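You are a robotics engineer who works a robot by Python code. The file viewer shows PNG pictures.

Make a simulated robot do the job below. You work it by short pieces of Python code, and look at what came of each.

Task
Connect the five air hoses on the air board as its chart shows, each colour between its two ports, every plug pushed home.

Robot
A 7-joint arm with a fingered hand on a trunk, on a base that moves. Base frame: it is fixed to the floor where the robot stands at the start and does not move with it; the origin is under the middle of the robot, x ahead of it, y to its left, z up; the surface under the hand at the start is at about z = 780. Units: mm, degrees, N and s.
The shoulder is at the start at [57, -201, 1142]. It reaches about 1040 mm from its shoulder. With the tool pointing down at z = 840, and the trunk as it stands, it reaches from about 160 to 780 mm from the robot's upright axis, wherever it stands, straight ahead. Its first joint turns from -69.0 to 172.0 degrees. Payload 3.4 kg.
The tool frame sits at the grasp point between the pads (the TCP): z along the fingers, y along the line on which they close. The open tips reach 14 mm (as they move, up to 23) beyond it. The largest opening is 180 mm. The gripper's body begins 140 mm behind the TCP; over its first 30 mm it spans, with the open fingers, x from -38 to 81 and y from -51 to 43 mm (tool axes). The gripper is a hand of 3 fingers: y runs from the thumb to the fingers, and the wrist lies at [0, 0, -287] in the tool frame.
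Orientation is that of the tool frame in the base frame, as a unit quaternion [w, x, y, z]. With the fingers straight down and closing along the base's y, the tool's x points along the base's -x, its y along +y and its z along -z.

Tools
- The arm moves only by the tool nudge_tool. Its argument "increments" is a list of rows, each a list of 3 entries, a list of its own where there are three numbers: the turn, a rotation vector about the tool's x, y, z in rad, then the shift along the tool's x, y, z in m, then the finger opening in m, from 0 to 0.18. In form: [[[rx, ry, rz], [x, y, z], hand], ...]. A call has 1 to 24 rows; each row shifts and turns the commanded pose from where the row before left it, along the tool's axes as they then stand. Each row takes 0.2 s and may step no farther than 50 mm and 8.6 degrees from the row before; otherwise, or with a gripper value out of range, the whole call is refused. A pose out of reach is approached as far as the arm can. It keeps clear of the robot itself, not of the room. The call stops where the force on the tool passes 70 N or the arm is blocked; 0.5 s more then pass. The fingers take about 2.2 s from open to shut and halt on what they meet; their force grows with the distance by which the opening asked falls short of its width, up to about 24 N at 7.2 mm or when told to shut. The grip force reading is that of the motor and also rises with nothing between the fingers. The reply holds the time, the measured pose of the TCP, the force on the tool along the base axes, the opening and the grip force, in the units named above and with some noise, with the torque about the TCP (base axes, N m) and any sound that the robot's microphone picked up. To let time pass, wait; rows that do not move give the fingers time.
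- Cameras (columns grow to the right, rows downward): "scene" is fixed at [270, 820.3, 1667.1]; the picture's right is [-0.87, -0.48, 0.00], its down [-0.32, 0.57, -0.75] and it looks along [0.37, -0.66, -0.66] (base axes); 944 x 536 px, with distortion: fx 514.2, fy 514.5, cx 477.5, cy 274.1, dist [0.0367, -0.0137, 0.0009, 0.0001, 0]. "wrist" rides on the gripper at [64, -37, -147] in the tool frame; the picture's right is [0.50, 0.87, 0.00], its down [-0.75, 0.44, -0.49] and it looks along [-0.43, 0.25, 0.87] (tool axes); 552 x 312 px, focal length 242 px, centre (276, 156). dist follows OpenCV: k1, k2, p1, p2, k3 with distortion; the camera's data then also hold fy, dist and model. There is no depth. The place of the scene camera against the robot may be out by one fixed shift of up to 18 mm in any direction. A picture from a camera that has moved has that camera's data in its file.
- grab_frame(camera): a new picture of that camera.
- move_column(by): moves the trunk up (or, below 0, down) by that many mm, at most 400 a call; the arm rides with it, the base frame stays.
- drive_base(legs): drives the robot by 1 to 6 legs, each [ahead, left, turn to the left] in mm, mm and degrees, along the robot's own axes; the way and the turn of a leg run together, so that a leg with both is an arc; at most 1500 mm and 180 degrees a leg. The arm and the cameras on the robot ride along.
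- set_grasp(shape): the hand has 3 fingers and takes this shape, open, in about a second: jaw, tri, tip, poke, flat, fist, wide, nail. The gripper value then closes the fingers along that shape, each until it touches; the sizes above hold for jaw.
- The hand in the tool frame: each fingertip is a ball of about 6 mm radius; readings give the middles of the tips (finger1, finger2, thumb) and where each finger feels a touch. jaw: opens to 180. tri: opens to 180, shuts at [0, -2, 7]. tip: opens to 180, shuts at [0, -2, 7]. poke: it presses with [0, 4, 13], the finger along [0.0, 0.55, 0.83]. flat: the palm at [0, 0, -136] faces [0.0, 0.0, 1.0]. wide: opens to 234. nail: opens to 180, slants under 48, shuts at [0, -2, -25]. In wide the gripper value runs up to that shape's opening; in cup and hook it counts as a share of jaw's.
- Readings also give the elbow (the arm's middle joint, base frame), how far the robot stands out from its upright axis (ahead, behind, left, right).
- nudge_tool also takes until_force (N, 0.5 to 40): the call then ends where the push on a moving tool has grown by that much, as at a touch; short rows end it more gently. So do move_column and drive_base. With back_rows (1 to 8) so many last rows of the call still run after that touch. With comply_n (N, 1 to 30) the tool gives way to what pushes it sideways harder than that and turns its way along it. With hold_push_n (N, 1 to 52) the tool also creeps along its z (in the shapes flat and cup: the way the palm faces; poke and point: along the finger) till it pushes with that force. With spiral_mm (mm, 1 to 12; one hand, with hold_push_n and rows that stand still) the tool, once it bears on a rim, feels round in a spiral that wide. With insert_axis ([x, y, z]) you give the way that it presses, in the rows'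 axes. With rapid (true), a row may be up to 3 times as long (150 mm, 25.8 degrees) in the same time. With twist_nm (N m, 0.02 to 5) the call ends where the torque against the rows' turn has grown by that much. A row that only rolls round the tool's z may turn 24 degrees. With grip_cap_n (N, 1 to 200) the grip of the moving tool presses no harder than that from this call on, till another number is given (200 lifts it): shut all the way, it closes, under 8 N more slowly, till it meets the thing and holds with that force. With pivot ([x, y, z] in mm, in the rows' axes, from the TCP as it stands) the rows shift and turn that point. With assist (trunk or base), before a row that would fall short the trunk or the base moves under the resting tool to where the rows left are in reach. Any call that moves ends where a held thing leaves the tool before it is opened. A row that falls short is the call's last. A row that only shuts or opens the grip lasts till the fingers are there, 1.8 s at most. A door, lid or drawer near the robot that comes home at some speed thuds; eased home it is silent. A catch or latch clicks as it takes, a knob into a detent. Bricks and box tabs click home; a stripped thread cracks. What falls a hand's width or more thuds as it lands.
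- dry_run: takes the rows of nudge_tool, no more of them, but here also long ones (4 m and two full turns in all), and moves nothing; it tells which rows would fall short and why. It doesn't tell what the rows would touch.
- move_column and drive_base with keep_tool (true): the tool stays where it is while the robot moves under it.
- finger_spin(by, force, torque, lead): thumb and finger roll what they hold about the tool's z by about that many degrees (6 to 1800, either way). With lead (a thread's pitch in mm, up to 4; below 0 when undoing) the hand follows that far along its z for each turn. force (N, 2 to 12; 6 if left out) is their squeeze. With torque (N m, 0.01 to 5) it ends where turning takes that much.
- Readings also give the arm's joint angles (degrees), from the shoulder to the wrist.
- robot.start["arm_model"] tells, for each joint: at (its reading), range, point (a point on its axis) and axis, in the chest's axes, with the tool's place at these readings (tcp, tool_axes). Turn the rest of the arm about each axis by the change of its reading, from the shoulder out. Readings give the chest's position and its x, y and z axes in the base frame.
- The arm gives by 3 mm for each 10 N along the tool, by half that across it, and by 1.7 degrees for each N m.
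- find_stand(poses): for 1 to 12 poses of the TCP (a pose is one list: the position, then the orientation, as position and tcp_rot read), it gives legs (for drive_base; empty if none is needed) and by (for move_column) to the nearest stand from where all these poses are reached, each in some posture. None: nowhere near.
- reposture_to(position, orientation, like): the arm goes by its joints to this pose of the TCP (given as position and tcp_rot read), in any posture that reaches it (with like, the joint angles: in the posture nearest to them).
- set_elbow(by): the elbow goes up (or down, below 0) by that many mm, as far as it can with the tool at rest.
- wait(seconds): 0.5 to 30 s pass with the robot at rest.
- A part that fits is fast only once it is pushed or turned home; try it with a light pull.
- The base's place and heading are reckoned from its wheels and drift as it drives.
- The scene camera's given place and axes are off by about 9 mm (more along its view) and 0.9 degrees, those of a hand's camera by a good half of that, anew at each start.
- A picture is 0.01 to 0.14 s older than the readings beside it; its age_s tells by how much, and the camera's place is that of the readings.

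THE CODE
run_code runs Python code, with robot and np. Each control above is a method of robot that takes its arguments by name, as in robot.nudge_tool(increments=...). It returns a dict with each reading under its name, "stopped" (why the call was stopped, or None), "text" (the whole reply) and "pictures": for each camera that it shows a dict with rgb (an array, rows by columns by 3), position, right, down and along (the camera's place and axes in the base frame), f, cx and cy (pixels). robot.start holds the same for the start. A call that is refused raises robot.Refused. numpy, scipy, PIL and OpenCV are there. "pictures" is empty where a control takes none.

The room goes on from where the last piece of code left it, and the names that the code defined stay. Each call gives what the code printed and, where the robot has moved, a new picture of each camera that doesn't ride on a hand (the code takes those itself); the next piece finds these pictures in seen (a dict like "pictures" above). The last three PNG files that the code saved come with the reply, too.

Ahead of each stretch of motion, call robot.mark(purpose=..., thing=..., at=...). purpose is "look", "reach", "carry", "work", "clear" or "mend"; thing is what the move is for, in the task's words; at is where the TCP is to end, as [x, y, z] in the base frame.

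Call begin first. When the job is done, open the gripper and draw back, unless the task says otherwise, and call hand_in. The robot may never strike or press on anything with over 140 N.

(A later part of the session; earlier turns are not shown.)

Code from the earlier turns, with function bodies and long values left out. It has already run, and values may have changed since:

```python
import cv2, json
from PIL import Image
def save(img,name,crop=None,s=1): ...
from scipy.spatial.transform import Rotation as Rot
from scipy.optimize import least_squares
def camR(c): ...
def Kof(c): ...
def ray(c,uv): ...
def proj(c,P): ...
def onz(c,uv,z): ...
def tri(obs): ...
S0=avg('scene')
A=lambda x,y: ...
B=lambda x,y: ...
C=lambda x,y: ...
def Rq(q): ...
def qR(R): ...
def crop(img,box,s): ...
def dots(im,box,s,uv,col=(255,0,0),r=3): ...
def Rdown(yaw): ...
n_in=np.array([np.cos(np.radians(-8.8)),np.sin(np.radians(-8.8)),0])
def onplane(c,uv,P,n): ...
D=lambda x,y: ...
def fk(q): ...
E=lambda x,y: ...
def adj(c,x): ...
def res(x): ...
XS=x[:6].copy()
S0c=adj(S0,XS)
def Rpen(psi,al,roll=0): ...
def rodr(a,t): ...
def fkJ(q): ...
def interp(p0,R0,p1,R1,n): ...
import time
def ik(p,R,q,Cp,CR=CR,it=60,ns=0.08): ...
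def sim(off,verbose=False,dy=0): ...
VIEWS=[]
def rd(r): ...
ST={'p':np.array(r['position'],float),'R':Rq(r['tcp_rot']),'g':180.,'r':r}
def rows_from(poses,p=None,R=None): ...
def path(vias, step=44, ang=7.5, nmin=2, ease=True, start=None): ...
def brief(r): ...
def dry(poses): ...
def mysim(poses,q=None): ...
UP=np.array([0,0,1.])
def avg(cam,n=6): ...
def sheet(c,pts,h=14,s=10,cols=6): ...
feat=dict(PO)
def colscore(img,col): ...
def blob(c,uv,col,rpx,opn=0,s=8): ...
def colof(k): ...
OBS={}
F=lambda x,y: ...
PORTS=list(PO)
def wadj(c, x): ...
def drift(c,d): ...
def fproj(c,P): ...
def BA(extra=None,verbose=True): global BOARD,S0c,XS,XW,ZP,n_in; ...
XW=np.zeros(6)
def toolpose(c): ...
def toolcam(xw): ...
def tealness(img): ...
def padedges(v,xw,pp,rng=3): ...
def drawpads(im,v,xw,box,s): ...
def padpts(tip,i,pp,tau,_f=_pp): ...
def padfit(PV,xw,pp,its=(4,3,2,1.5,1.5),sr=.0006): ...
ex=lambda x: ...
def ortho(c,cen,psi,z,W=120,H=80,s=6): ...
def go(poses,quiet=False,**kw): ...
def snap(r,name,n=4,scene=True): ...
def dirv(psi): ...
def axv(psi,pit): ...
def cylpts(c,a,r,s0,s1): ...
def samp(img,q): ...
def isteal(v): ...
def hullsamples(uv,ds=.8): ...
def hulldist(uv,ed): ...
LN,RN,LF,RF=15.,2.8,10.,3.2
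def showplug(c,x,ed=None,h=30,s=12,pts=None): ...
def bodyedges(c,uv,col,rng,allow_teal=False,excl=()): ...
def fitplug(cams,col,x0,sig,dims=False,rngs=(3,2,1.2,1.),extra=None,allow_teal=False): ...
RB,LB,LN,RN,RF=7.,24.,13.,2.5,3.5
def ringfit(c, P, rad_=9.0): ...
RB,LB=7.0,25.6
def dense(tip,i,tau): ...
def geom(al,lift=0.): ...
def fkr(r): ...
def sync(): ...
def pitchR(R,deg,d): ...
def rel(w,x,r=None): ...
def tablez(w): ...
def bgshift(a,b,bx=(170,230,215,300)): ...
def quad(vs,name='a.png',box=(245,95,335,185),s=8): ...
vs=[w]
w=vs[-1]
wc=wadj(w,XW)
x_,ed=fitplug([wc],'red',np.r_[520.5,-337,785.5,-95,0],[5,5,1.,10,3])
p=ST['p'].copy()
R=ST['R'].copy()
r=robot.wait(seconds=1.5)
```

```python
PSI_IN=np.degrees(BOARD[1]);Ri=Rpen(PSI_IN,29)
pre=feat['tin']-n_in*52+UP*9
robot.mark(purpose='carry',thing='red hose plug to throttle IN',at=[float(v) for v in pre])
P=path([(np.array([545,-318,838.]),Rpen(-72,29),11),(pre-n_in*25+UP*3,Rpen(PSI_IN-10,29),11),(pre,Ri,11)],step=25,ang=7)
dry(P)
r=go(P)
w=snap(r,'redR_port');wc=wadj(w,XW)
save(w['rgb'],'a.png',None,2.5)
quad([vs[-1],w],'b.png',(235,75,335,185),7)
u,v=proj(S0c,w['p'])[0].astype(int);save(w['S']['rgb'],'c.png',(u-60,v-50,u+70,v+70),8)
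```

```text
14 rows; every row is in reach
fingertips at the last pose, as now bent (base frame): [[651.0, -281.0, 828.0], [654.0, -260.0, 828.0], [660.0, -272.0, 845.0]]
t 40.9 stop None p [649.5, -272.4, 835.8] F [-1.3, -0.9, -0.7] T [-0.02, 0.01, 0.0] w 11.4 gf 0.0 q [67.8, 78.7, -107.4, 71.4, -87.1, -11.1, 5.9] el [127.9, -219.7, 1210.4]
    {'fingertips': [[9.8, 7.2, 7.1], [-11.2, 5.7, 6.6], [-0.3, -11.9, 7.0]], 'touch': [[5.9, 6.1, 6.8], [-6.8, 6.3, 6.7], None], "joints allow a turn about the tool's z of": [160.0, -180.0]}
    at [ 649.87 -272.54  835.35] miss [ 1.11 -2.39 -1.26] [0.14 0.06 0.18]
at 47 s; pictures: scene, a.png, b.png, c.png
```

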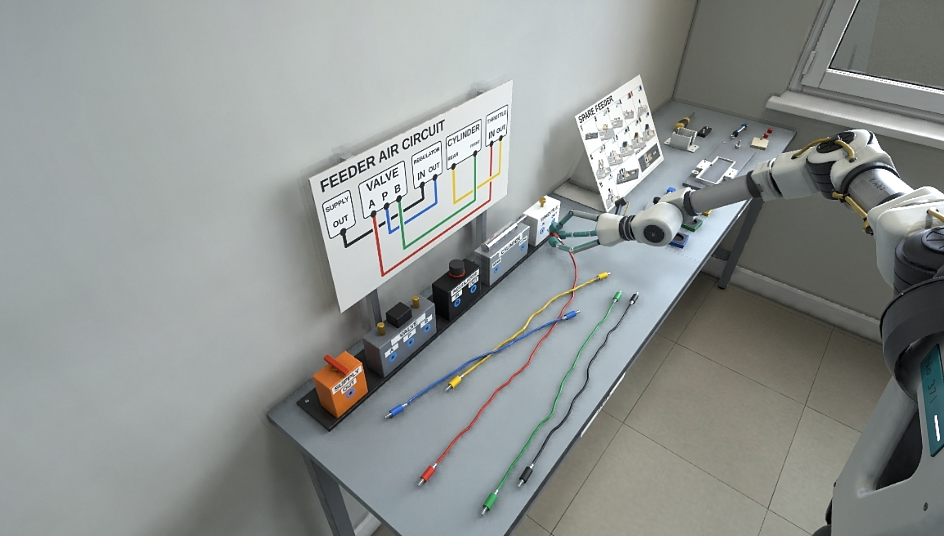

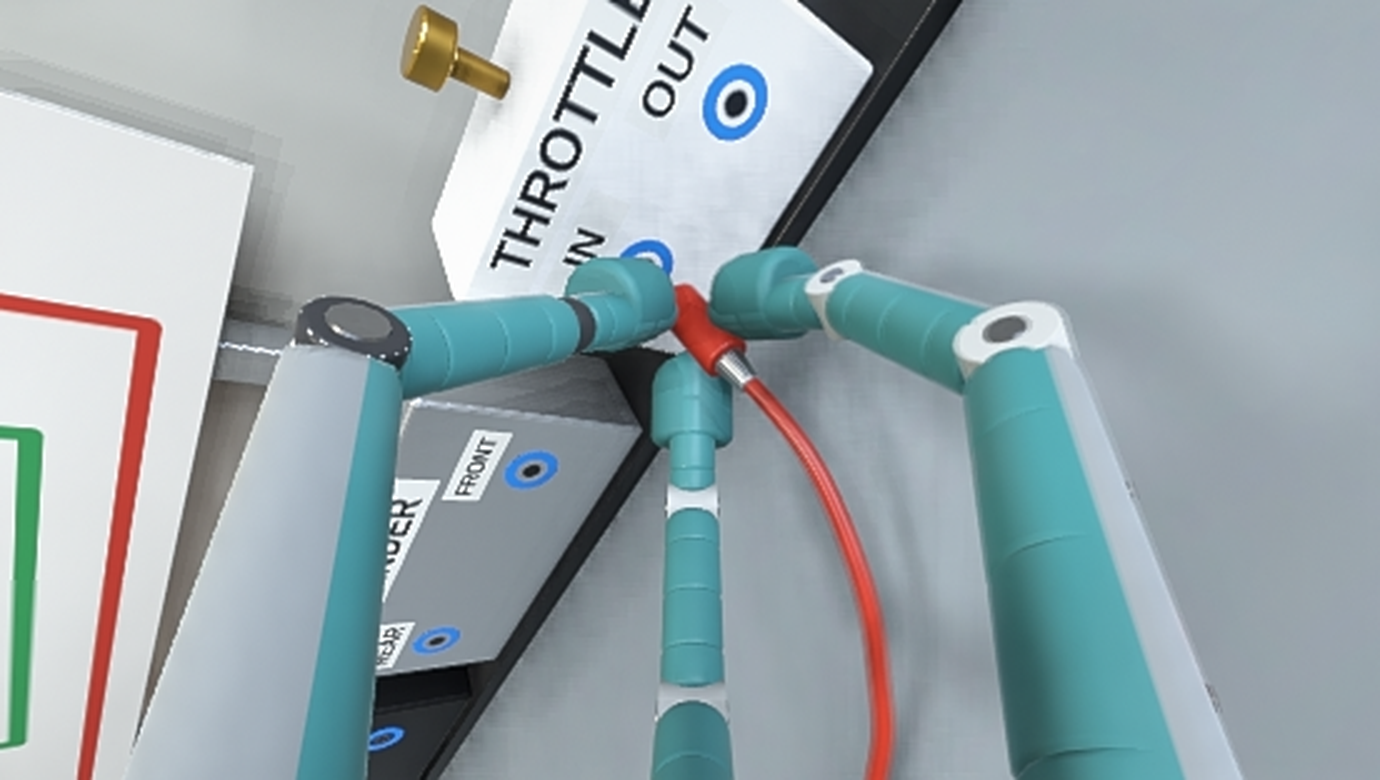

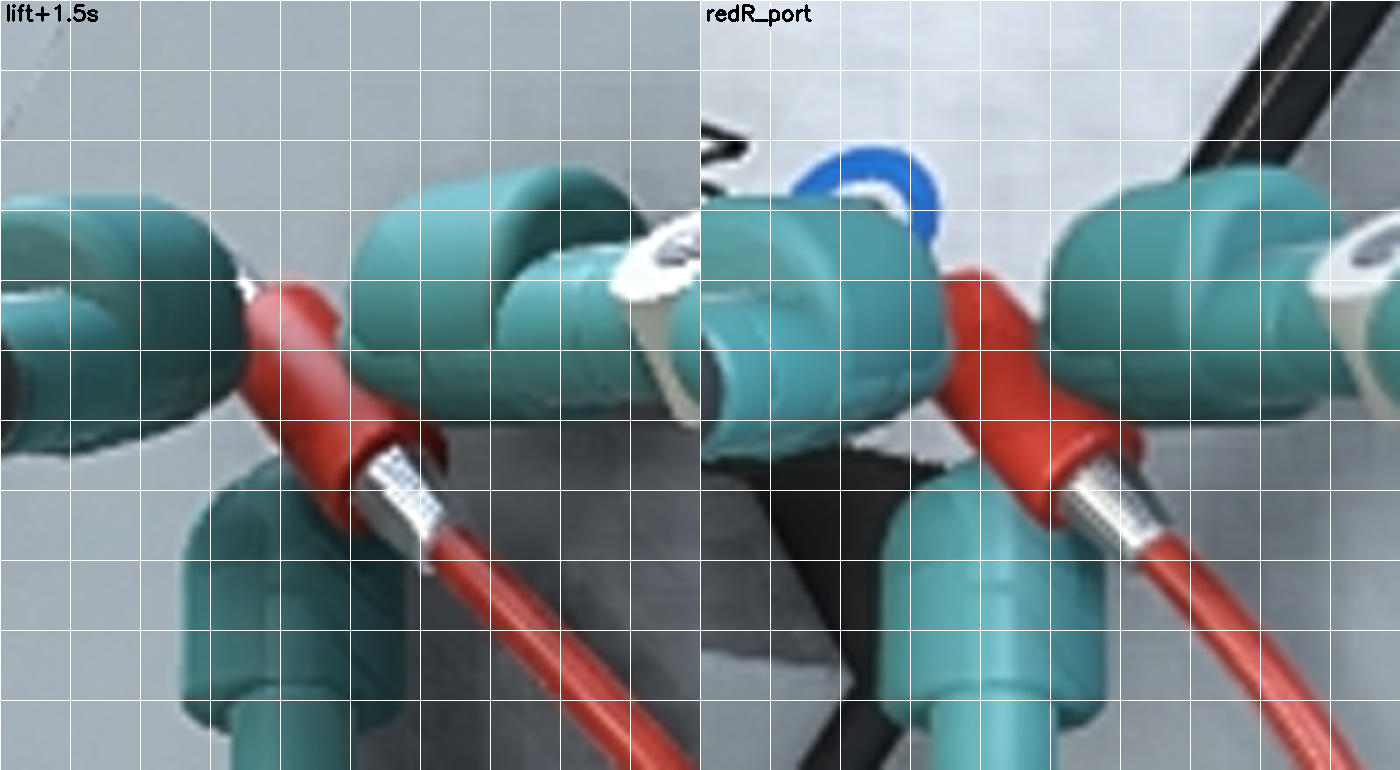

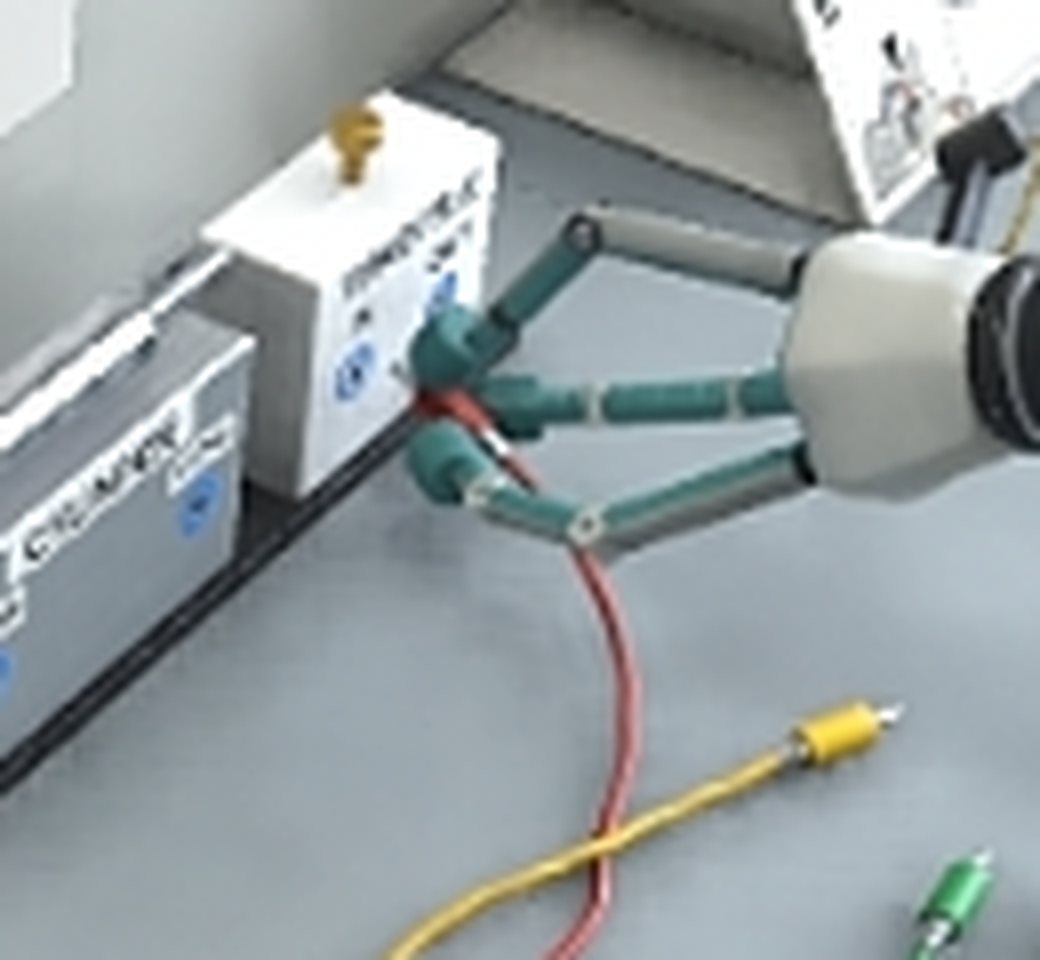

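```python
def rings(w,ks=None,minn=14):
    wc=wadj(w,XW);o={}
    for k in ks or PORTS:
        q=feat[k]-wc['position']
        if q@wc['along']<60: continue
        uv=fproj(wc,feat[k])[0]
        if not(-3<uv[0]<555 and -3<uv[1]<315): continue
        try: f=ringfit(wc,feat[k],10.5)
        except Exception as e: f=None
        if f is not None and f[2]>=minn: o[k]=f
    return o
w_old=w;w=snap(r,'redR_port2',n=2,scene=False)
o=rings(w);print(o)
wc=wadj(w,XW)
x_,ed=fitplug([wc],'red',np.r_[w['p']+n_in*10-UP*8,PSI_IN,6],[3,3,2,6,10]);rel(w,x_)
quad([w_old,w],'b.png',(235,75,335,185),7)
Image.fromarray(showplug(wc,x_,ed[0],40,14)).save('a.png');print(robot.grab_frame(camera='scene').keys())
```

```text
{'rear': (array([174.  , 255.83]), array([ 8.81, -1.56,  0.65]), 62), 'front': (array([212.14, 187.65]), array([ 5.32, -1.86,  0.28]), 72), 'tin': (array([257.04, 107.02]), array([ 2.61, -2.07,  0.06]), 42), 'tout': (array([293.78,  41.06]), array([ 1.48, -2.07,  0.13]), 111)}
red fit [ 659.86 -273.98  825.93  -10.2    12.19    7.     25.6 ] sd [1.42 0.58 1.28 2.68 4.05] n [37] rms 0.62
  in plug axes (fwd,left,up): TCP [-7.56 -0.43 10.94] tips [array([ -6.6, -10.1,   0.7]), array([-6.7, 10.9,  2.4]), array([ 5.5,  0.3, 15.3])] touch [array([-6.3, -6.2,  1.8]), array([-6.9,  6.5,  1.9])]
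dict_keys(['stopped', 'text', 'taken', 'pictures'])
at 47 s; pictures: b.png, a.png
```

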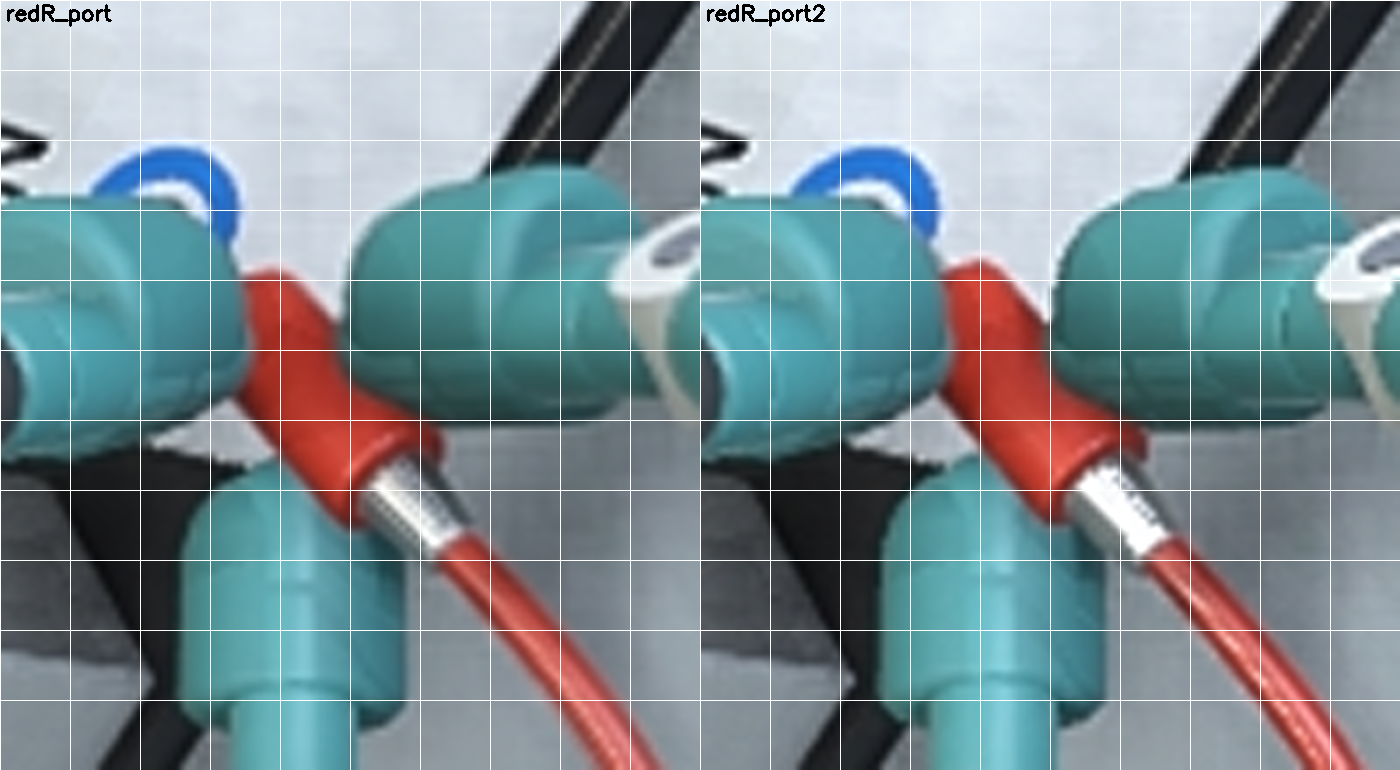

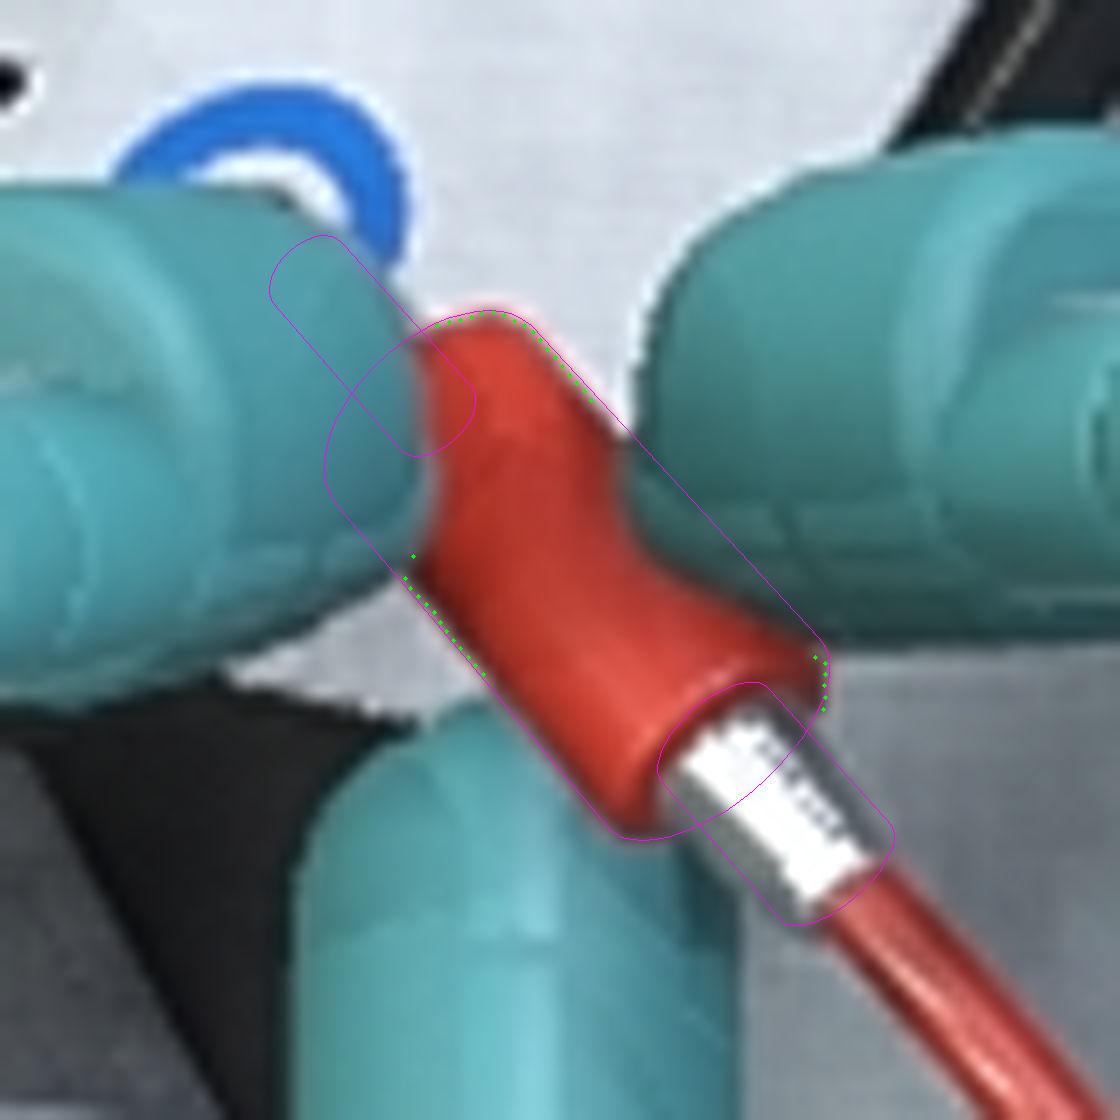

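```python
from scipy.sparse import lil_matrix
def vcam(w):
    c=wadj(w,XW);dv=w.get('dv',np.zeros(6));return adj(c,dv)
def BA(verbose=True,sp=.9,sr=.0018):
    global XS,XW,S0c,ZP,BOARD,n_in,PSI_IN
    VD={v['name']:v for v in VIEWS};names=[n for n in OBS if n!='scene' and OBS[n]]
    ks=[k for k in feat if sum(k in o for o in OBS.values())>=2];nv=len(names);o0=19+6*nv
    def res(x,rep=False):
        cs={'scene':adj(S0,x[:6])}
        for i,nm in enumerate(names): cs[nm]=adj(wadj(VD[nm],x[6:12]),x[19+6*i:25+6*i])
        cs['start']=drift(cs['start'],x[12:15]);Ps=dict(zip(ks,x[o0:].reshape(-1,3)))
        r=list(x[:3]/10)+list(x[3:6]/0.01)+list((x[6:9]-np.array([.2,5.3,1.9]))/[.5,.7,.8])+list(x[9:12]/0.006)+list(x[12:15]/[6,8,.008])+list((x[19:o0].reshape(-1,6)/[sp,sp,sp,sr,sr,sr]).ravel())
        for nm in ['scene']+names:
            o={k:v for k,v in OBS[nm].items() if k in Ps}
            e=fproj(cs[nm],np.array([Ps[k] for k in o]))-np.array(list(o.values()))
            if rep and (np.abs(e).max()>.6 or nm==names[-1]): print(nm,{k:tuple(np.round(v,1).tolist()) for k,v in zip(o,e) if np.linalg.norm(v)>.6},'rms',np.sqrt((e**2).mean()).round(2))
            r+=list((e/np.array([[.25] if k in PORTS else [.6] for k in o])).ravel())
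        n=np.array([np.cos(x[17]),np.sin(x[17]),0])
        for k in ks:
            if k in PORTS: r+=[(Ps[k][2]-x[15])/.15,(Ps[k]@n-x[18])/.15]
            elif k[-1] in'LR' and k[:5]!='chart': r.append((Ps[k][2]-x[16])/.5)
        return np.array(r)
    x0=np.r_[XS,XW,7,1,.005,BOARD[0],ZP,BOARD[1],BOARD[2],np.concatenate([VD[n].get('dv',np.zeros(6)) for n in names]),np.concatenate([feat[k] for k in ks])]
    sc_=np.ones(len(x0));sc_[[3,4,5,9,10,11,14,17]]=.002;sc_[19:o0]=np.tile([1,1,1,.002,.002,.002],nv)
    s=least_squares(res,x0,x_scale=sc_,loss='soft_l1',f_scale=2,max_nfev=15);x=s.x
    XS=x[:6];XW=x[6:12];S0c=adj(S0,XS);ZP=x[16];BOARD=x[[15,17,18]];n_in=np.array([np.cos(x[17]),np.sin(x[17]),0]);PSI_IN=np.degrees(x[17])
    for k,P in zip(ks,x[o0:].reshape(-1,3)): feat[k]=P
    for i,nm in enumerate(names): VD[nm]['dv']=x[19+6*i:25+6*i]
    if verbose:
        res(x,True)
        print('scene',x[:3],np.degrees(x[3:6]),'wrist',x[6:9],np.degrees(x[9:12]),'zport',x[15].round(2),'zplug',x[16].round(2),'yaw',PSI_IN.round(2),'d',x[18].round(2))
        for nm in names[-6:]: print('  ',nm,VD[nm]['dv'][:3],np.degrees(VD[nm]['dv'][3:]))
        print({k:feat[k].round(1).tolist() for k in PORTS})
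OBS['redR_port2']={k:v[0] for k,v in o.items()}
VD={v['name']:v for v in VIEWS}
for nm in('redR_pre','redR_touch','redR_touch2','lift'):
    oo=rings(VD[nm],['tout'],40);print(nm,oo);OBS[nm]={k:v[0] for k,v in oo.items()}
for o_ in OBS.values(): o_.pop('corner',None)
t0=time.time();BA();print(time.time()-t0)
```

```text
redR_pre {'tout': (array([169.91, 283.21]), array([ 1.87, -0.06, -0.04]), 94)}
redR_touch {'tout': (array([155.78, 288.11]), array([ 1.03,  0.45, -0.06]), 92)}
redR_touch2 {'tout': (array([154.68, 292.56]), array([ 0.51, -0.87,  0.  ]), 84)}
lift {'tout': (array([166.91, 288.91]), array([ 0.16, -0.34, -0.02]), 97)}
scene {'blueR': (-0.8, -0.6), 'redR': (-0.3, 0.9), 'bkL': (0.8, -0.5)} rms 0.28
blueR_far {'yelR': (0.6, 0.4), 'blueR': (0.3, -0.7)} rms 0.27
lift {} rms 0.02
scene [ 16.59 -14.61 -15.65] [-0.54  0.16  0.82] wrist [0.2  5.02 2.88] [ 0.05 -0.17 -0.11] zport 828.01 zplug 787.69 yaw -8.32 d 729.75
   redR_hov [-0.01  0.16 -0.33] [0.01 0.05 0.06]
   redR_port2 [ 0.75  0.39 -0.41] [-0.04  0.   -0.01]
   redR_pre [-0.46 -0.75  0.06] [-0.01  0.   -0.05]
   redR_touch [-0.19 -0.21 -0.26] [ 0.01  0.02 -0.02]
   redR_touch2 [0.24 0.12 0.58] [-0.01 -0.03  0.01]
   lift [0.24 0.39 0.08] [ 0.   -0.01  0.03]
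{'sup': [795.9, 399.3, 828.0], 'A': [779.5, 287.1, 828.0], 'P': [772.0, 235.7, 828.0], 'B': [764.4, 184.3, 828.0], 'rin': [749.5, 82.1, 828.0], 'rout': [740.9, 23.1, 828.0], 'rear': [727.6, -68.1, 828.1], 'front': [710.7, -183.3, 828.0], 'tin': [697.1, -276.5, 828.0], 'tout': [689.0, -332.0, 828.0]}
3.237575054168701
at 47 s; pictures: none, as the robot has not moved
```

```python
XWH=np.r_[0.15,5.7,1.6,np.radians([.15,-.22,.05])]
def handpts(w,pts):
    # points given in the tool frame -> world, through the camera (pad fit)
    tc=toolcam(XWH);c=vcam(w);return (np.atleast_2d(pts)-tc['position'])@camR(tc).T@camR(c)+c['position']
def held(w,col,x0=None,tips=None,hs=1.2,feats=None,ys=4,pit=6,scene=None):
    c=vcam(w);tp=np.array(w['r']['fingertips'],float) if tips is None else tips
    m=(tp[0]+tp[1])/2;m[0]*=.4;M=handpts(w,m)[0];ex_=w['R'][:,0];zz=w['R'][:,2];psi=np.degrees(np.arctan2(zz[1],zz[0]))
    def extra(x):
        a=axv(x[3],x[4]);l2=np.cross(UP,a);l2/=np.linalg.norm(l2);u2=np.cross(a,l2);dd=M-x[:3]
        r=[dd@l2/.5,dd@u2/hs]
        for cam,s_,uv,sg in (feats or []): r+=list((fproj(cam,x[:3]+a*s_)[0]-uv)/sg)
        return np.array(r)
    if x0 is None: x0=np.r_[M+axv(psi,pit)*6,psi,pit]
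    x,ed=fitplug([c],col,x0,[5,5,5,ys,12],extra=extra)
    a=axv(x[3],x[4]);l2=np.cross(UP,a);l2/=np.linalg.norm(l2);print('  pinch at',np.array([a,l2,np.cross(a,l2)])@(M-x[:3]),'yaw off',round(x[3]-psi,1))
    return x,ed
def toport(P,k):
    e1=np.cross(UP,n_in);return np.array([n_in,e1,UP])@(P-feat[k])
c=vcam(w);u,v=fproj(wc,x_[:3])[0].round().astype(int);G=lambda x,y:np.array([u-40+(x+.5)/14-.5,v-40+(y+.5)/14-.5])
fe=[(c,-LB/2-LF,G(840,877),.7)]
x1,ed=held(w,'red',feats=fe);print('tip',toport(x1[:3]+axv(*x1[3:5])*(LB/2+LN),'tin'))
Sx=adj(avg('scene',4),XS);print(fproj(S0c,feat['tin']),OBS['scene']['tin'])
Image.fromarray(np.hstack([showplug(c,x1,ed[0],35,10),showplug(Sx,x1,None,14,25,pts=feat['tin'])])).save('a.png')
uu,vv=fproj(Sx,x1[:3])[0].round().astype(int);Image.fromarray(crop(Sx['rgb'],(uu-14,vv-14,uu+14,vv+14),25)).save('b.png')
```

```text
red fit [ 661.24 -274.1   825.01  -11.23   13.61    7.     25.6 ] sd [0.79 0.26 0.67 1.14 2.01] n [37] rms 0.67
  pinch at [-6.42  0.36  1.26] yaw off -3.1
tip [-10.77  -4.07   3.09]
[[542.08 230.07]] [541.97 230.17]
at 47 s; pictures: a.png, b.png
```

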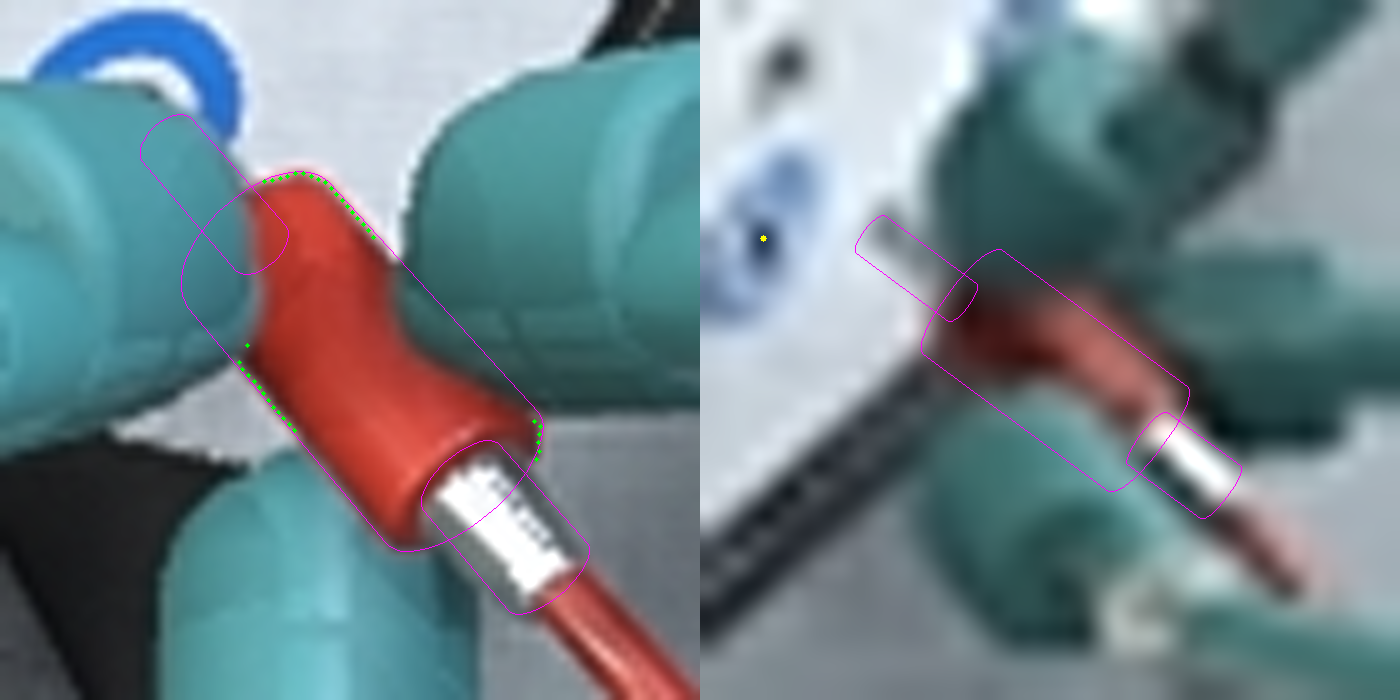

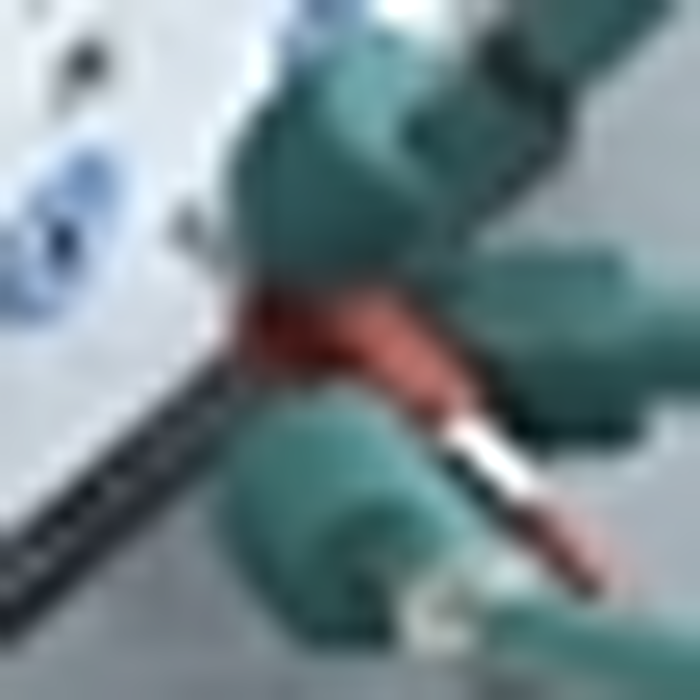

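```python
def align(w,x,k,gap,dpit=0,frac=1.):
    # hand pose that puts the nipple's tip on the port's axis, gap mm before the face
    a=axv(x[3],x[4]);tip=x[:3]+a*(LB/2+LN);c=vcam(w);c0=wadj(w,XW);off=c['position']-c0['position']
    Rz=Rot.from_euler('z',(PSI_IN-x[3])*frac,degrees=True).as_matrix();Rd=pitchR(np.eye(3),(x[4]-dpit)*frac,n_in)@Rz
    p_true=w['p']+off
    return ST['p']+(feat[k]-n_in*gap+Rd@(p_true-tip)-p_true),Rd@ST['R']
def look(r,name,col,k,x0=None,show=True,pit=4):
    w=snap(r,name,n=2,scene=False);o=rings(w);locate(w,o)
    x,ed=held(w,col,x0=x0,pit=pit);tip=x[:3]+axv(*x[3:5])*(LB/2+LN);print('  tip (in,left,up)',toport(tip,k),'yaw',round(x[3]-PSI_IN,1),'pitch',round(x[4],1))
    if show:
        Sx=adj(avg('scene',3),XS);w['S']=Sx
        Image.fromarray(np.hstack([showplug(vcam(w),x,ed[0],35,10,pts=feat[k]),showplug(Sx,x,None,14,25,pts=feat[k])])).save('a.png')
    return w,x
def locate(w,o,sp=1.2,sr=.0015):
    c0=wadj(w,XW);ks=list(o)
    if not ks: return
    wt=np.array([[.25 if o[k][2]>50 else .5] for k in ks])
    f=lambda dv:np.r_[((fproj(adj(c0,dv),np.array([feat[k] for k in ks]))-np.array([o[k][0] for k in ks]))/wt).ravel(),dv/[sp,sp,sp,sr,sr,sr]]
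    s=least_squares(f,np.zeros(6),x_scale=[1,1,1,.002,.002,.002],loss='soft_l1',f_scale=2);w['dv']=s.x;w['o']=o
    print('  view',s.x[:3],np.degrees(s.x[3:]),{k:o[k][2] for k in ks},'res',(s.fun[:-6].reshape(-1,2)*wt).round(1).tolist())
pT,RT=align(w,x1,'tin',3.)
P=path([(pT,RT,11)],step=5,ang=4);dry(P)
r=go(P)
w,x1=look(r,'redR_near','red','tin')
```

```text
5 rows; every row is in reach
fingertips at the last pose, as now bent (base frame): [[659.0, -280.0, 832.0], [661.0, -258.0, 833.0], [672.0, -270.0, 847.0]]
t 48.6 stop None p [656.0, -270.6, 840.2] F [0.1, 0.5, -0.5] T [0.03, 0.01, 0.01] w 11.4 gf 0.1 q [106.8, 70.8, -147.2, 72.3, -131.2, -1.6, 61.4] el [181.5, -204.3, 1278.5]
    {'fingertips': [[10.4, 4.3, 7.1], [-11.2, 5.7, 6.6], [-0.3, -11.9, 7.0]], 'touch': [[7.0, 6.2, 6.9], [-6.3, 7.3, 6.9], None], "joints allow a turn about the tool's z of": [110.0, -260.0]}
    at [ 656.09 -270.28  839.12] miss [-3.57  1.4  -1.39] [-1.19 -5.05 -0.95]
  view [0.7  0.26 0.5 ] [ 0.   -0.01 -0.05] {'rout': 30, 'rear': 62, 'front': 70, 'tin': 51, 'tout': 112} res [[0.3, -0.4], [-0.0, 0.0], [-0.1, 0.0], [-0.0, -0.0], [0.1, 0.0]]
red fit [ 664.83 -271.11  827.86   -8.64    7.31    7.     25.6 ] sd [0.9  0.41 1.09 2.09 3.46] n [34] rms 0.67
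  pinch at [-4.48  0.57  2.15] yaw off -2.5
  tip (in,left,up) [-7.09  0.54  3.16] yaw -0.3 pitch 7.3
at 50 s; pictures: scene, a.png
```

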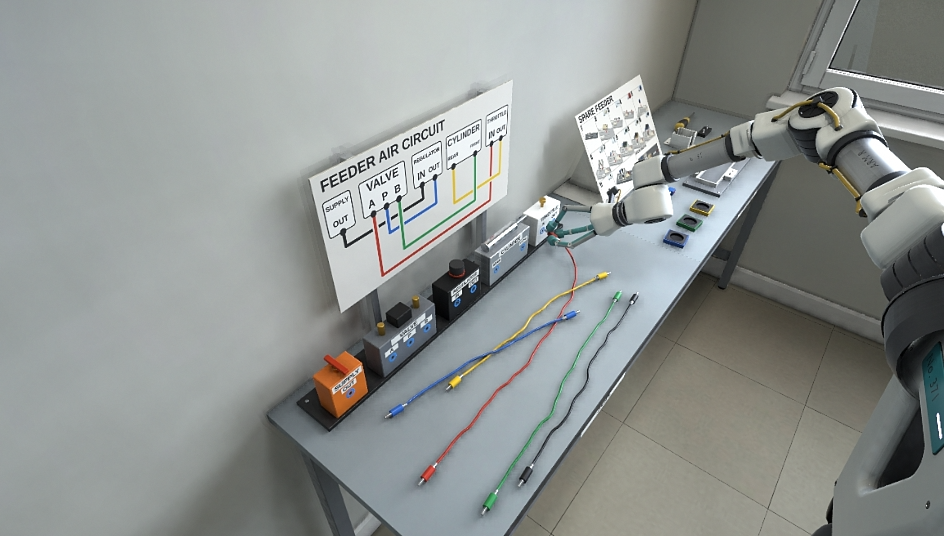

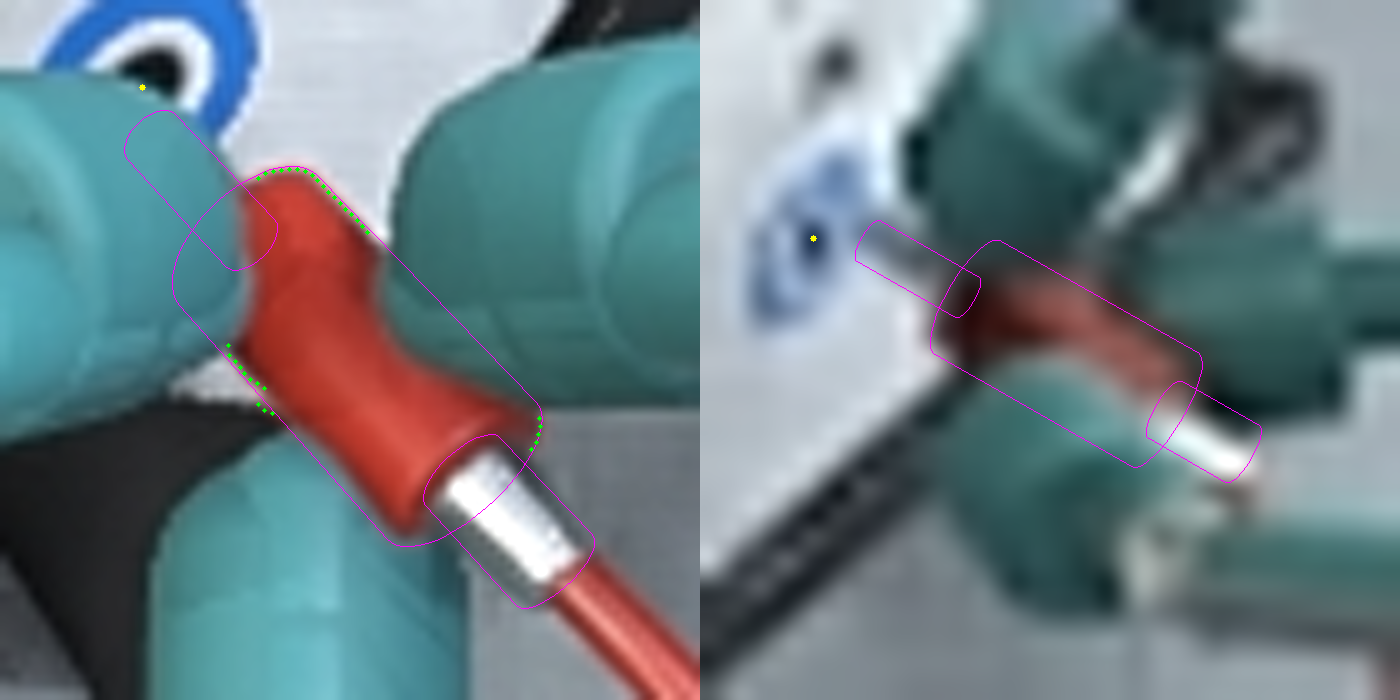

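```python
print(r['text'])
import re
def drytips(rows):
    t=robot.dry_run(increments=rows)['text'];m=re.search(r'base frame\): (\[\[.*\]\])',t);return np.array(json.loads(m.group(1))),t
T,t=drytips([[[0,0,0],[0,0,0],.011]]);print(t)
tp=np.array(r['fingertips']);print('measured',ST['p']+tp@ST['R'].T,'\ncommanded',pT+tp@RT.T)
T2,t=drytips([[[0,0,0],[0,0,-.5],.011]]);print(t,(T-T2).mean(0)/500,ST['R'][:,2],RT[:,2])
```

```text
clock: 48.6
position: [656.0, -270.6, 840.2]
tcp_rot: [0.297, -0.599, 0.668, -0.328]
contact_force: [0.1, 0.5, -0.5]
wrist_torque: [0.03, 0.01, 0.01]
grip_width: 11.4
grasp_force: 0.1
shape: jaw
fingertips: [[10.4, 4.3, 7.1], [-11.2, 5.7, 6.6], [-0.3, -11.9, 7.0]]
touch: [[7.0, 6.2, 6.9], [-6.3, 7.3, 6.9], -]
joint angles: [106.8, 70.8, -147.2, 72.3, -131.2, -1.6, 61.4]
elbow: [181.5, -204.3, 1278.5]
joints allow a turn about the tool's z of: [110.0, -260.0]
trunk travel left (down, up): [-370.0, 173.0]
robot x, y, heading: [5.6, 352.0, 0.3]
stands out: [671.0, 261.0, 260.0, 700.0]
chest position: [12.8, 344.6, 1265.1]
chest axes: [[0.9996, 0.0074, -0.0279], [-0.0073, 1.0, 0.0064], [0.0279, -0.0062, 0.9996]]
every row is in reach
fingertips at the last pose, as now bent (base frame): [[656.0, -279.0, 831.0], [659.0, -260.0, 831.0], [668.0, -271.0, 846.0]]
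measured [[ 657.96 -280.92  831.35]
 [ 659.06 -259.31  830.62]
 [ 668.85 -271.38  844.3 ]] 
commanded [[ 661.   -282.13  832.38]
 [ 661.69 -260.49  832.02]
 [ 672.84 -272.67  844.52]]
would fall short: row 1 (row 1: joint 3 at its end (1 is at the shoulder); short by 494.0 mm and 0.0 degrees; another posture of the arm reaches the last pose; with assist the robot looks for a place from which the rows are in reach)
fingertips at the last pose, as now bent (base frame): [[261.0, -237.0, 1135.0], [264.0, -217.0, 1136.0], [274.0, -228.0, 1150.0]] [ 0.79 -0.09 -0.61] [ 0.79 -0.08 -0.61] [ 0.73 -0.06 -0.68]
at 50 s; pictures: scene
```

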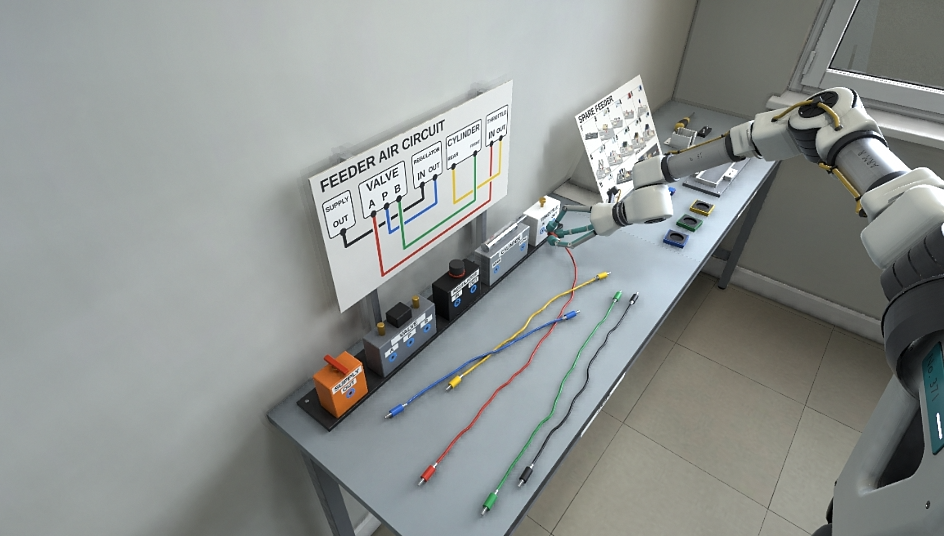

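```python
def trace(poses,q=None,show=4):
    r=ST['r'];q=np.array(r['joint angles'],float) if q is None else q;Cq=np.array(r['chest position']);CRq=np.array(r['chest axes']).T
    p_,R_,_=fk(q);dp=CRq@p_+Cq-ST['p'];dR=CRq@R_@ST['R'].T
    for i,(p,R,g) in enumerate(poses):
        q,e,el=ik(p+dp,dR@R,q,Cq,CRq,it=12,ns=0)
        if i%show==show-1 or i==len(poses)-1: print(i,q.round(),round(e,1),el.round(),'sv',np.linalg.svd(fkJ(q)[3])[1][-1].round(3))
    return q
p=ST['p'].copy();R=ST['R'].copy()
ps=[(p-UP*3+n_in*i*2,R,11) for i in range(12)]
trace(ps);dry(ps)
```

```text
3 [ 105.   69. -147.   71. -130.   -3.   61.] 0.0 [ 186. -206. 1273.] sv 0.114
7 [ 105.   68. -147.   69. -132.   -3.   65.] 0.0 [ 195. -202. 1274.] sv 0.124
11 [ 104.   66. -147.   68. -134.   -3.   68.] 0.0 [ 204. -198. 1274.] sv 0.134
12 rows; every row is in reach
fingertips at the last pose, as now bent (base frame): [[678.0, -283.0, 827.0], [680.0, -263.0, 828.0], [690.0, -274.0, 842.0]]
at 50 s; pictures: scene
```

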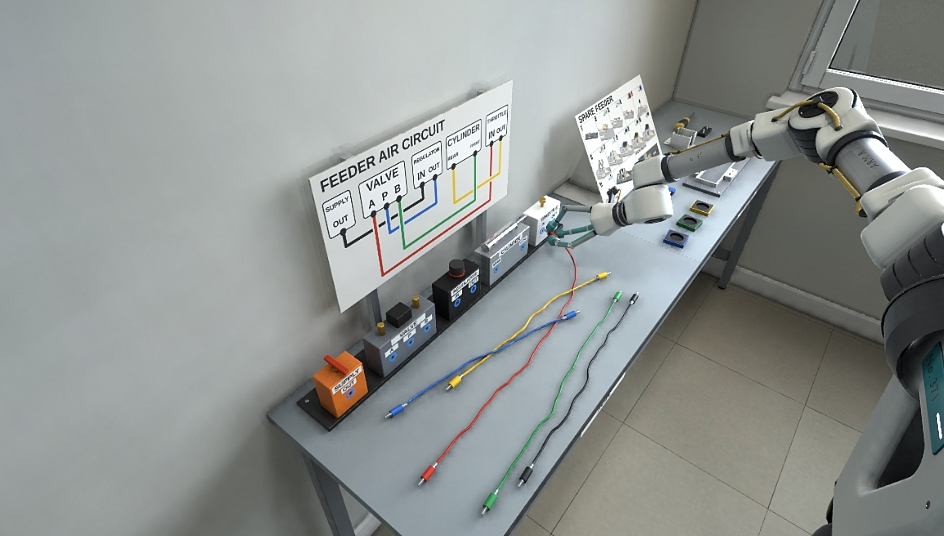

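```python
e1=np.cross(UP,n_in)
def fitplug(cams,col,x0,sig,dims=False,rngs=(3,2,1.2,1.),extra=None,allow_teal=False,occ=(),quiet=False):
    x=np.r_[x0[:5],RB,LB];xp=x.copy();sg=np.r_[sig,(2,3) if dims else (.01,.01)]
    P=lambda x:cylpts(x[:3],axv(x[3],x[4]),x[5]-.25,-x[6]/2+.25,x[6]/2-.25)
    for rng in rngs:
        a=axv(x[3],x[4])
        ed=[bodyedges(c,fproj(c,P(x)),col,rng if 'dist' not in c else min(rng,1.2),allow_teal,[fproj(c,np.vstack([cylpts(x[:3],a,3.3,-x[6]/2-LF-8,-x[6]/2),cylpts(x[:3],a,4.6,-x[6]/2-.1,-x[6]/2)])),fproj(c,cylpts(x[:3],a,RN,x[6]/2+3,x[6]/2+LN))]+(list(occ) if i==0 else [])) for i,c in enumerate(cams)]
        def res(x): return np.concatenate([hulldist(fproj(c,P(x)),e)/(.5 if 'dist' not in c else 1.5) for c,e in zip(cams,ed) if e]+[(x-xp)/sg]+([extra(x)] if extra else []))
        s=least_squares(res,x,loss='soft_l1');x=s.x
    sd=np.sqrt(np.diag(np.linalg.inv(s.jac.T@s.jac)))
    if not quiet: print(col,'fit',x[:5],'sd',sd[:5],'n',[len(e) for e in ed],'rms',np.sqrt((s.fun**2).mean()).round(2))
    return x,ed
def occl(w,idx=(0,2)):
    tp=np.array(w['r']['fingertips'],float);g=w['r']['grip_width'];tau=(np.interp(g,[0,12,36,60],[44,41,37,35]),np.interp(g,[0,12,36,60],[40,36,27,16.5]));tc=toolcam(XWH)
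    return [fproj(tc,padpts(tp[i],i,np.array([11.8,5.9,-21.3,0.6,1.5,6.3,-.6]),tau)) for i in idx]
def held(w,col,x0=None,tips=None,hs=1.2,feats=None,ys=4,pit=6,scene=None):
    c=vcam(w);tp=np.array(w['r']['fingertips'],float) if tips is None else tips
    m=(tp[0]+tp[1])/2;m=(m+[0,6.2,7.2])/2;m[0]*=.6;M=handpts(w,m)[0];zz=w['R'][:,2];psi=np.degrees(np.arctan2(zz[1],zz[0]))
    def extra(x):
        a=axv(x[3],x[4]);l2=np.cross(UP,a);l2/=np.linalg.norm(l2);u2=np.cross(a,l2);dd=M-x[:3]
        r=[dd@l2/.5,(dd@u2-.7)/hs]
        for cam,s_,uv,sg in (feats or []): r+=list((fproj(cam,x[:3]+a*s_)[0]-uv)/sg)
        return np.array(r)
    if x0 is None: x0=np.r_[M+axv(psi,pit)*6,psi,pit]
    x,ed=fitplug([c],col,x0,[5,5,5,ys,12],extra=extra,allow_teal=True,occ=occl(w))
    a=axv(x[3],x[4]);l2=np.cross(UP,a);l2/=np.linalg.norm(l2);print('  pinch at',np.array([a,l2,np.cross(a,l2)])@(M-x[:3]),'yaw off',round(x[3]-psi,1))
    return x,ed
x1,ed=held(w,'red');t=toport(x1[:3]+axv(*x1[3:5])*(LB/2+LN),'tin');print(t)
r=go([(p-UP*2-e1*.4+n_in*2,R,11),(p-UP*3-e1*.5+n_in*4,R,11)])
w,x1=look(r,'redR_near2','red','tin')
```

```text
red fit [ 665.1  -271.24  827.72   -8.13    8.43] sd [0.8  0.38 0.94 1.5  3.08] n [52] rms 0.72
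  pinch at [-5.    0.67  1.88] yaw off -2.0
[-6.88  0.67  3.51]
t 52.1 stop None p [659.0, -271.1, 837.4] F [0.7, 0.8, -0.3] T [0.01, 0.0, 0.01] w 10.9 gf 0.0 q [105.9, 70.1, -146.9, 71.4, -131.3, -2.0, 62.0] el [182.7, -203.1, 1275.7]
    {'fingertips': [[9.2, 6.3, 6.9], [-9.7, 6.3, 6.8], [-0.3, -11.9, 7.0]], 'touch': [[6.0, 9.0, 12.4], [-6.4, 8.1, 12.0], None], "joints allow a turn about the tool's z of": [110.0, -260.0]}
    at [ 659.48 -270.75  836.56] miss [-0.5   0.6   0.44] [0.1  0.05 0.  ]
  view [ 0.5  -0.14  0.34] [-0.05 -0.   -0.04] {'rout': 28, 'rear': 64, 'front': 71, 'tin': 45, 'tout': 114} res [[0.2, -0.5], [0.1, -0.0], [-0.2, 0.1], [-0.2, 0.0], [0.1, -0.0]]
red fit [ 666.31 -273.61  824.5    -5.96   17.84] sd [1.34 0.53 1.3  1.8  4.28] n [55] rms 1.0
  pinch at [-2.88  2.53  2.24] yaw off 0.0
  tip (in,left,up) [-6.32 -0.57  4.41] yaw 2.4 pitch 17.8
at 52 s; pictures: scene, a.png
```

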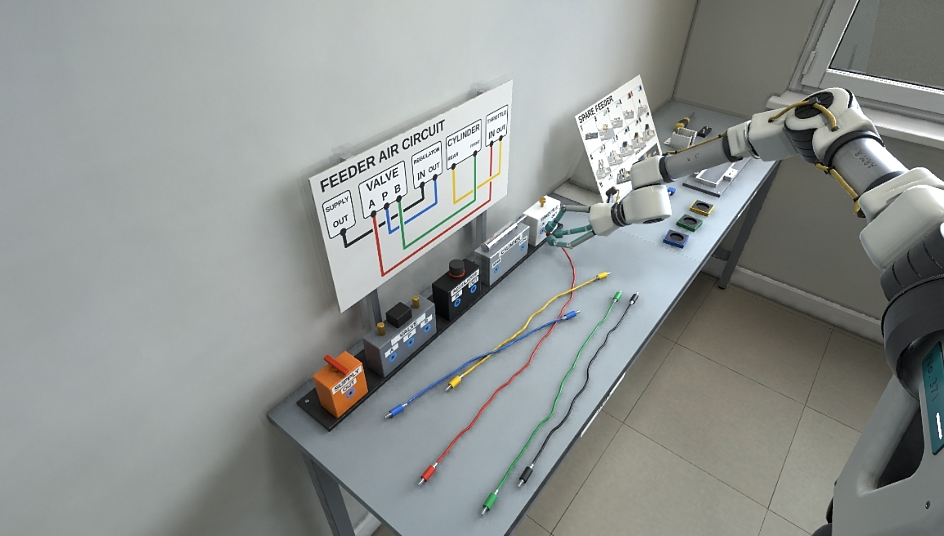

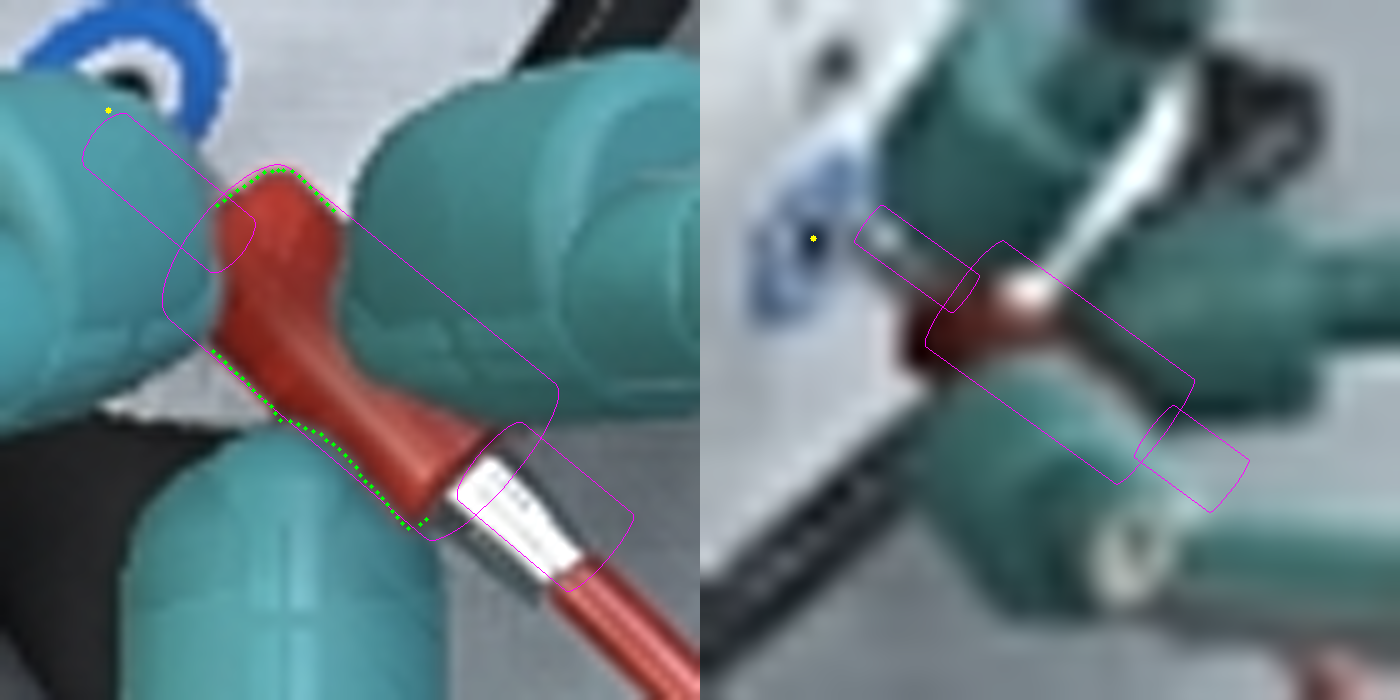

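```python
w=snap(r,'redR_near3',n=3,scene=True);locate(w,rings(w));c=vcam(w);Sx=adj(w['S'],XS)
print('tips',[toport(q,'tin').round(1) for q in handpts(w,r['fingertips'])],'touch',[toport(q,'tin').round(1) for q in handpts(w,r['touch'][:2])])
box=(240,85,320,165);im=crop(w['rgb'],box,14);dots(im,box,14,fproj(toolcam(XWH),np.array(r['touch'][:2])),(255,255,0),5)
Image.fromarray(im).save('a.png')
uu,vv=556,238;box2=(uu-20,vv-20,uu+20,vv+20)
Image.fromarray(np.hstack([crop(VD2['S']['rgb'],box2,18) for VD2 in([v for v in VIEWS if v['name']=='redR_near'][0],w)])).save('b.png')
quad([[v for v in VIEWS if v['name']=='redR_near'][0],w],'c.png',box,9)
```

```text
view [ 0.5  -0.14  0.34] [-0.06 -0.   -0.05] {'rout': 28, 'rear': 64, 'front': 71, 'tin': 45, 'tout': 114} res [[0.2, -0.5], [0.1, -0.0], [-0.2, 0.2], [-0.2, 0.0], [0.1, -0.0]]
tips [array([-34.2,  -8.5,  -2.2]), array([-35. ,  10.4,  -2.1]), array([-23.4,   1.4,  12.2])] touch [array([-31.6,  -5.1,  -7.7]), array([-31.8,   7.3,  -6.7])]
at 52 s; pictures: a.png, b.png, c.png
```

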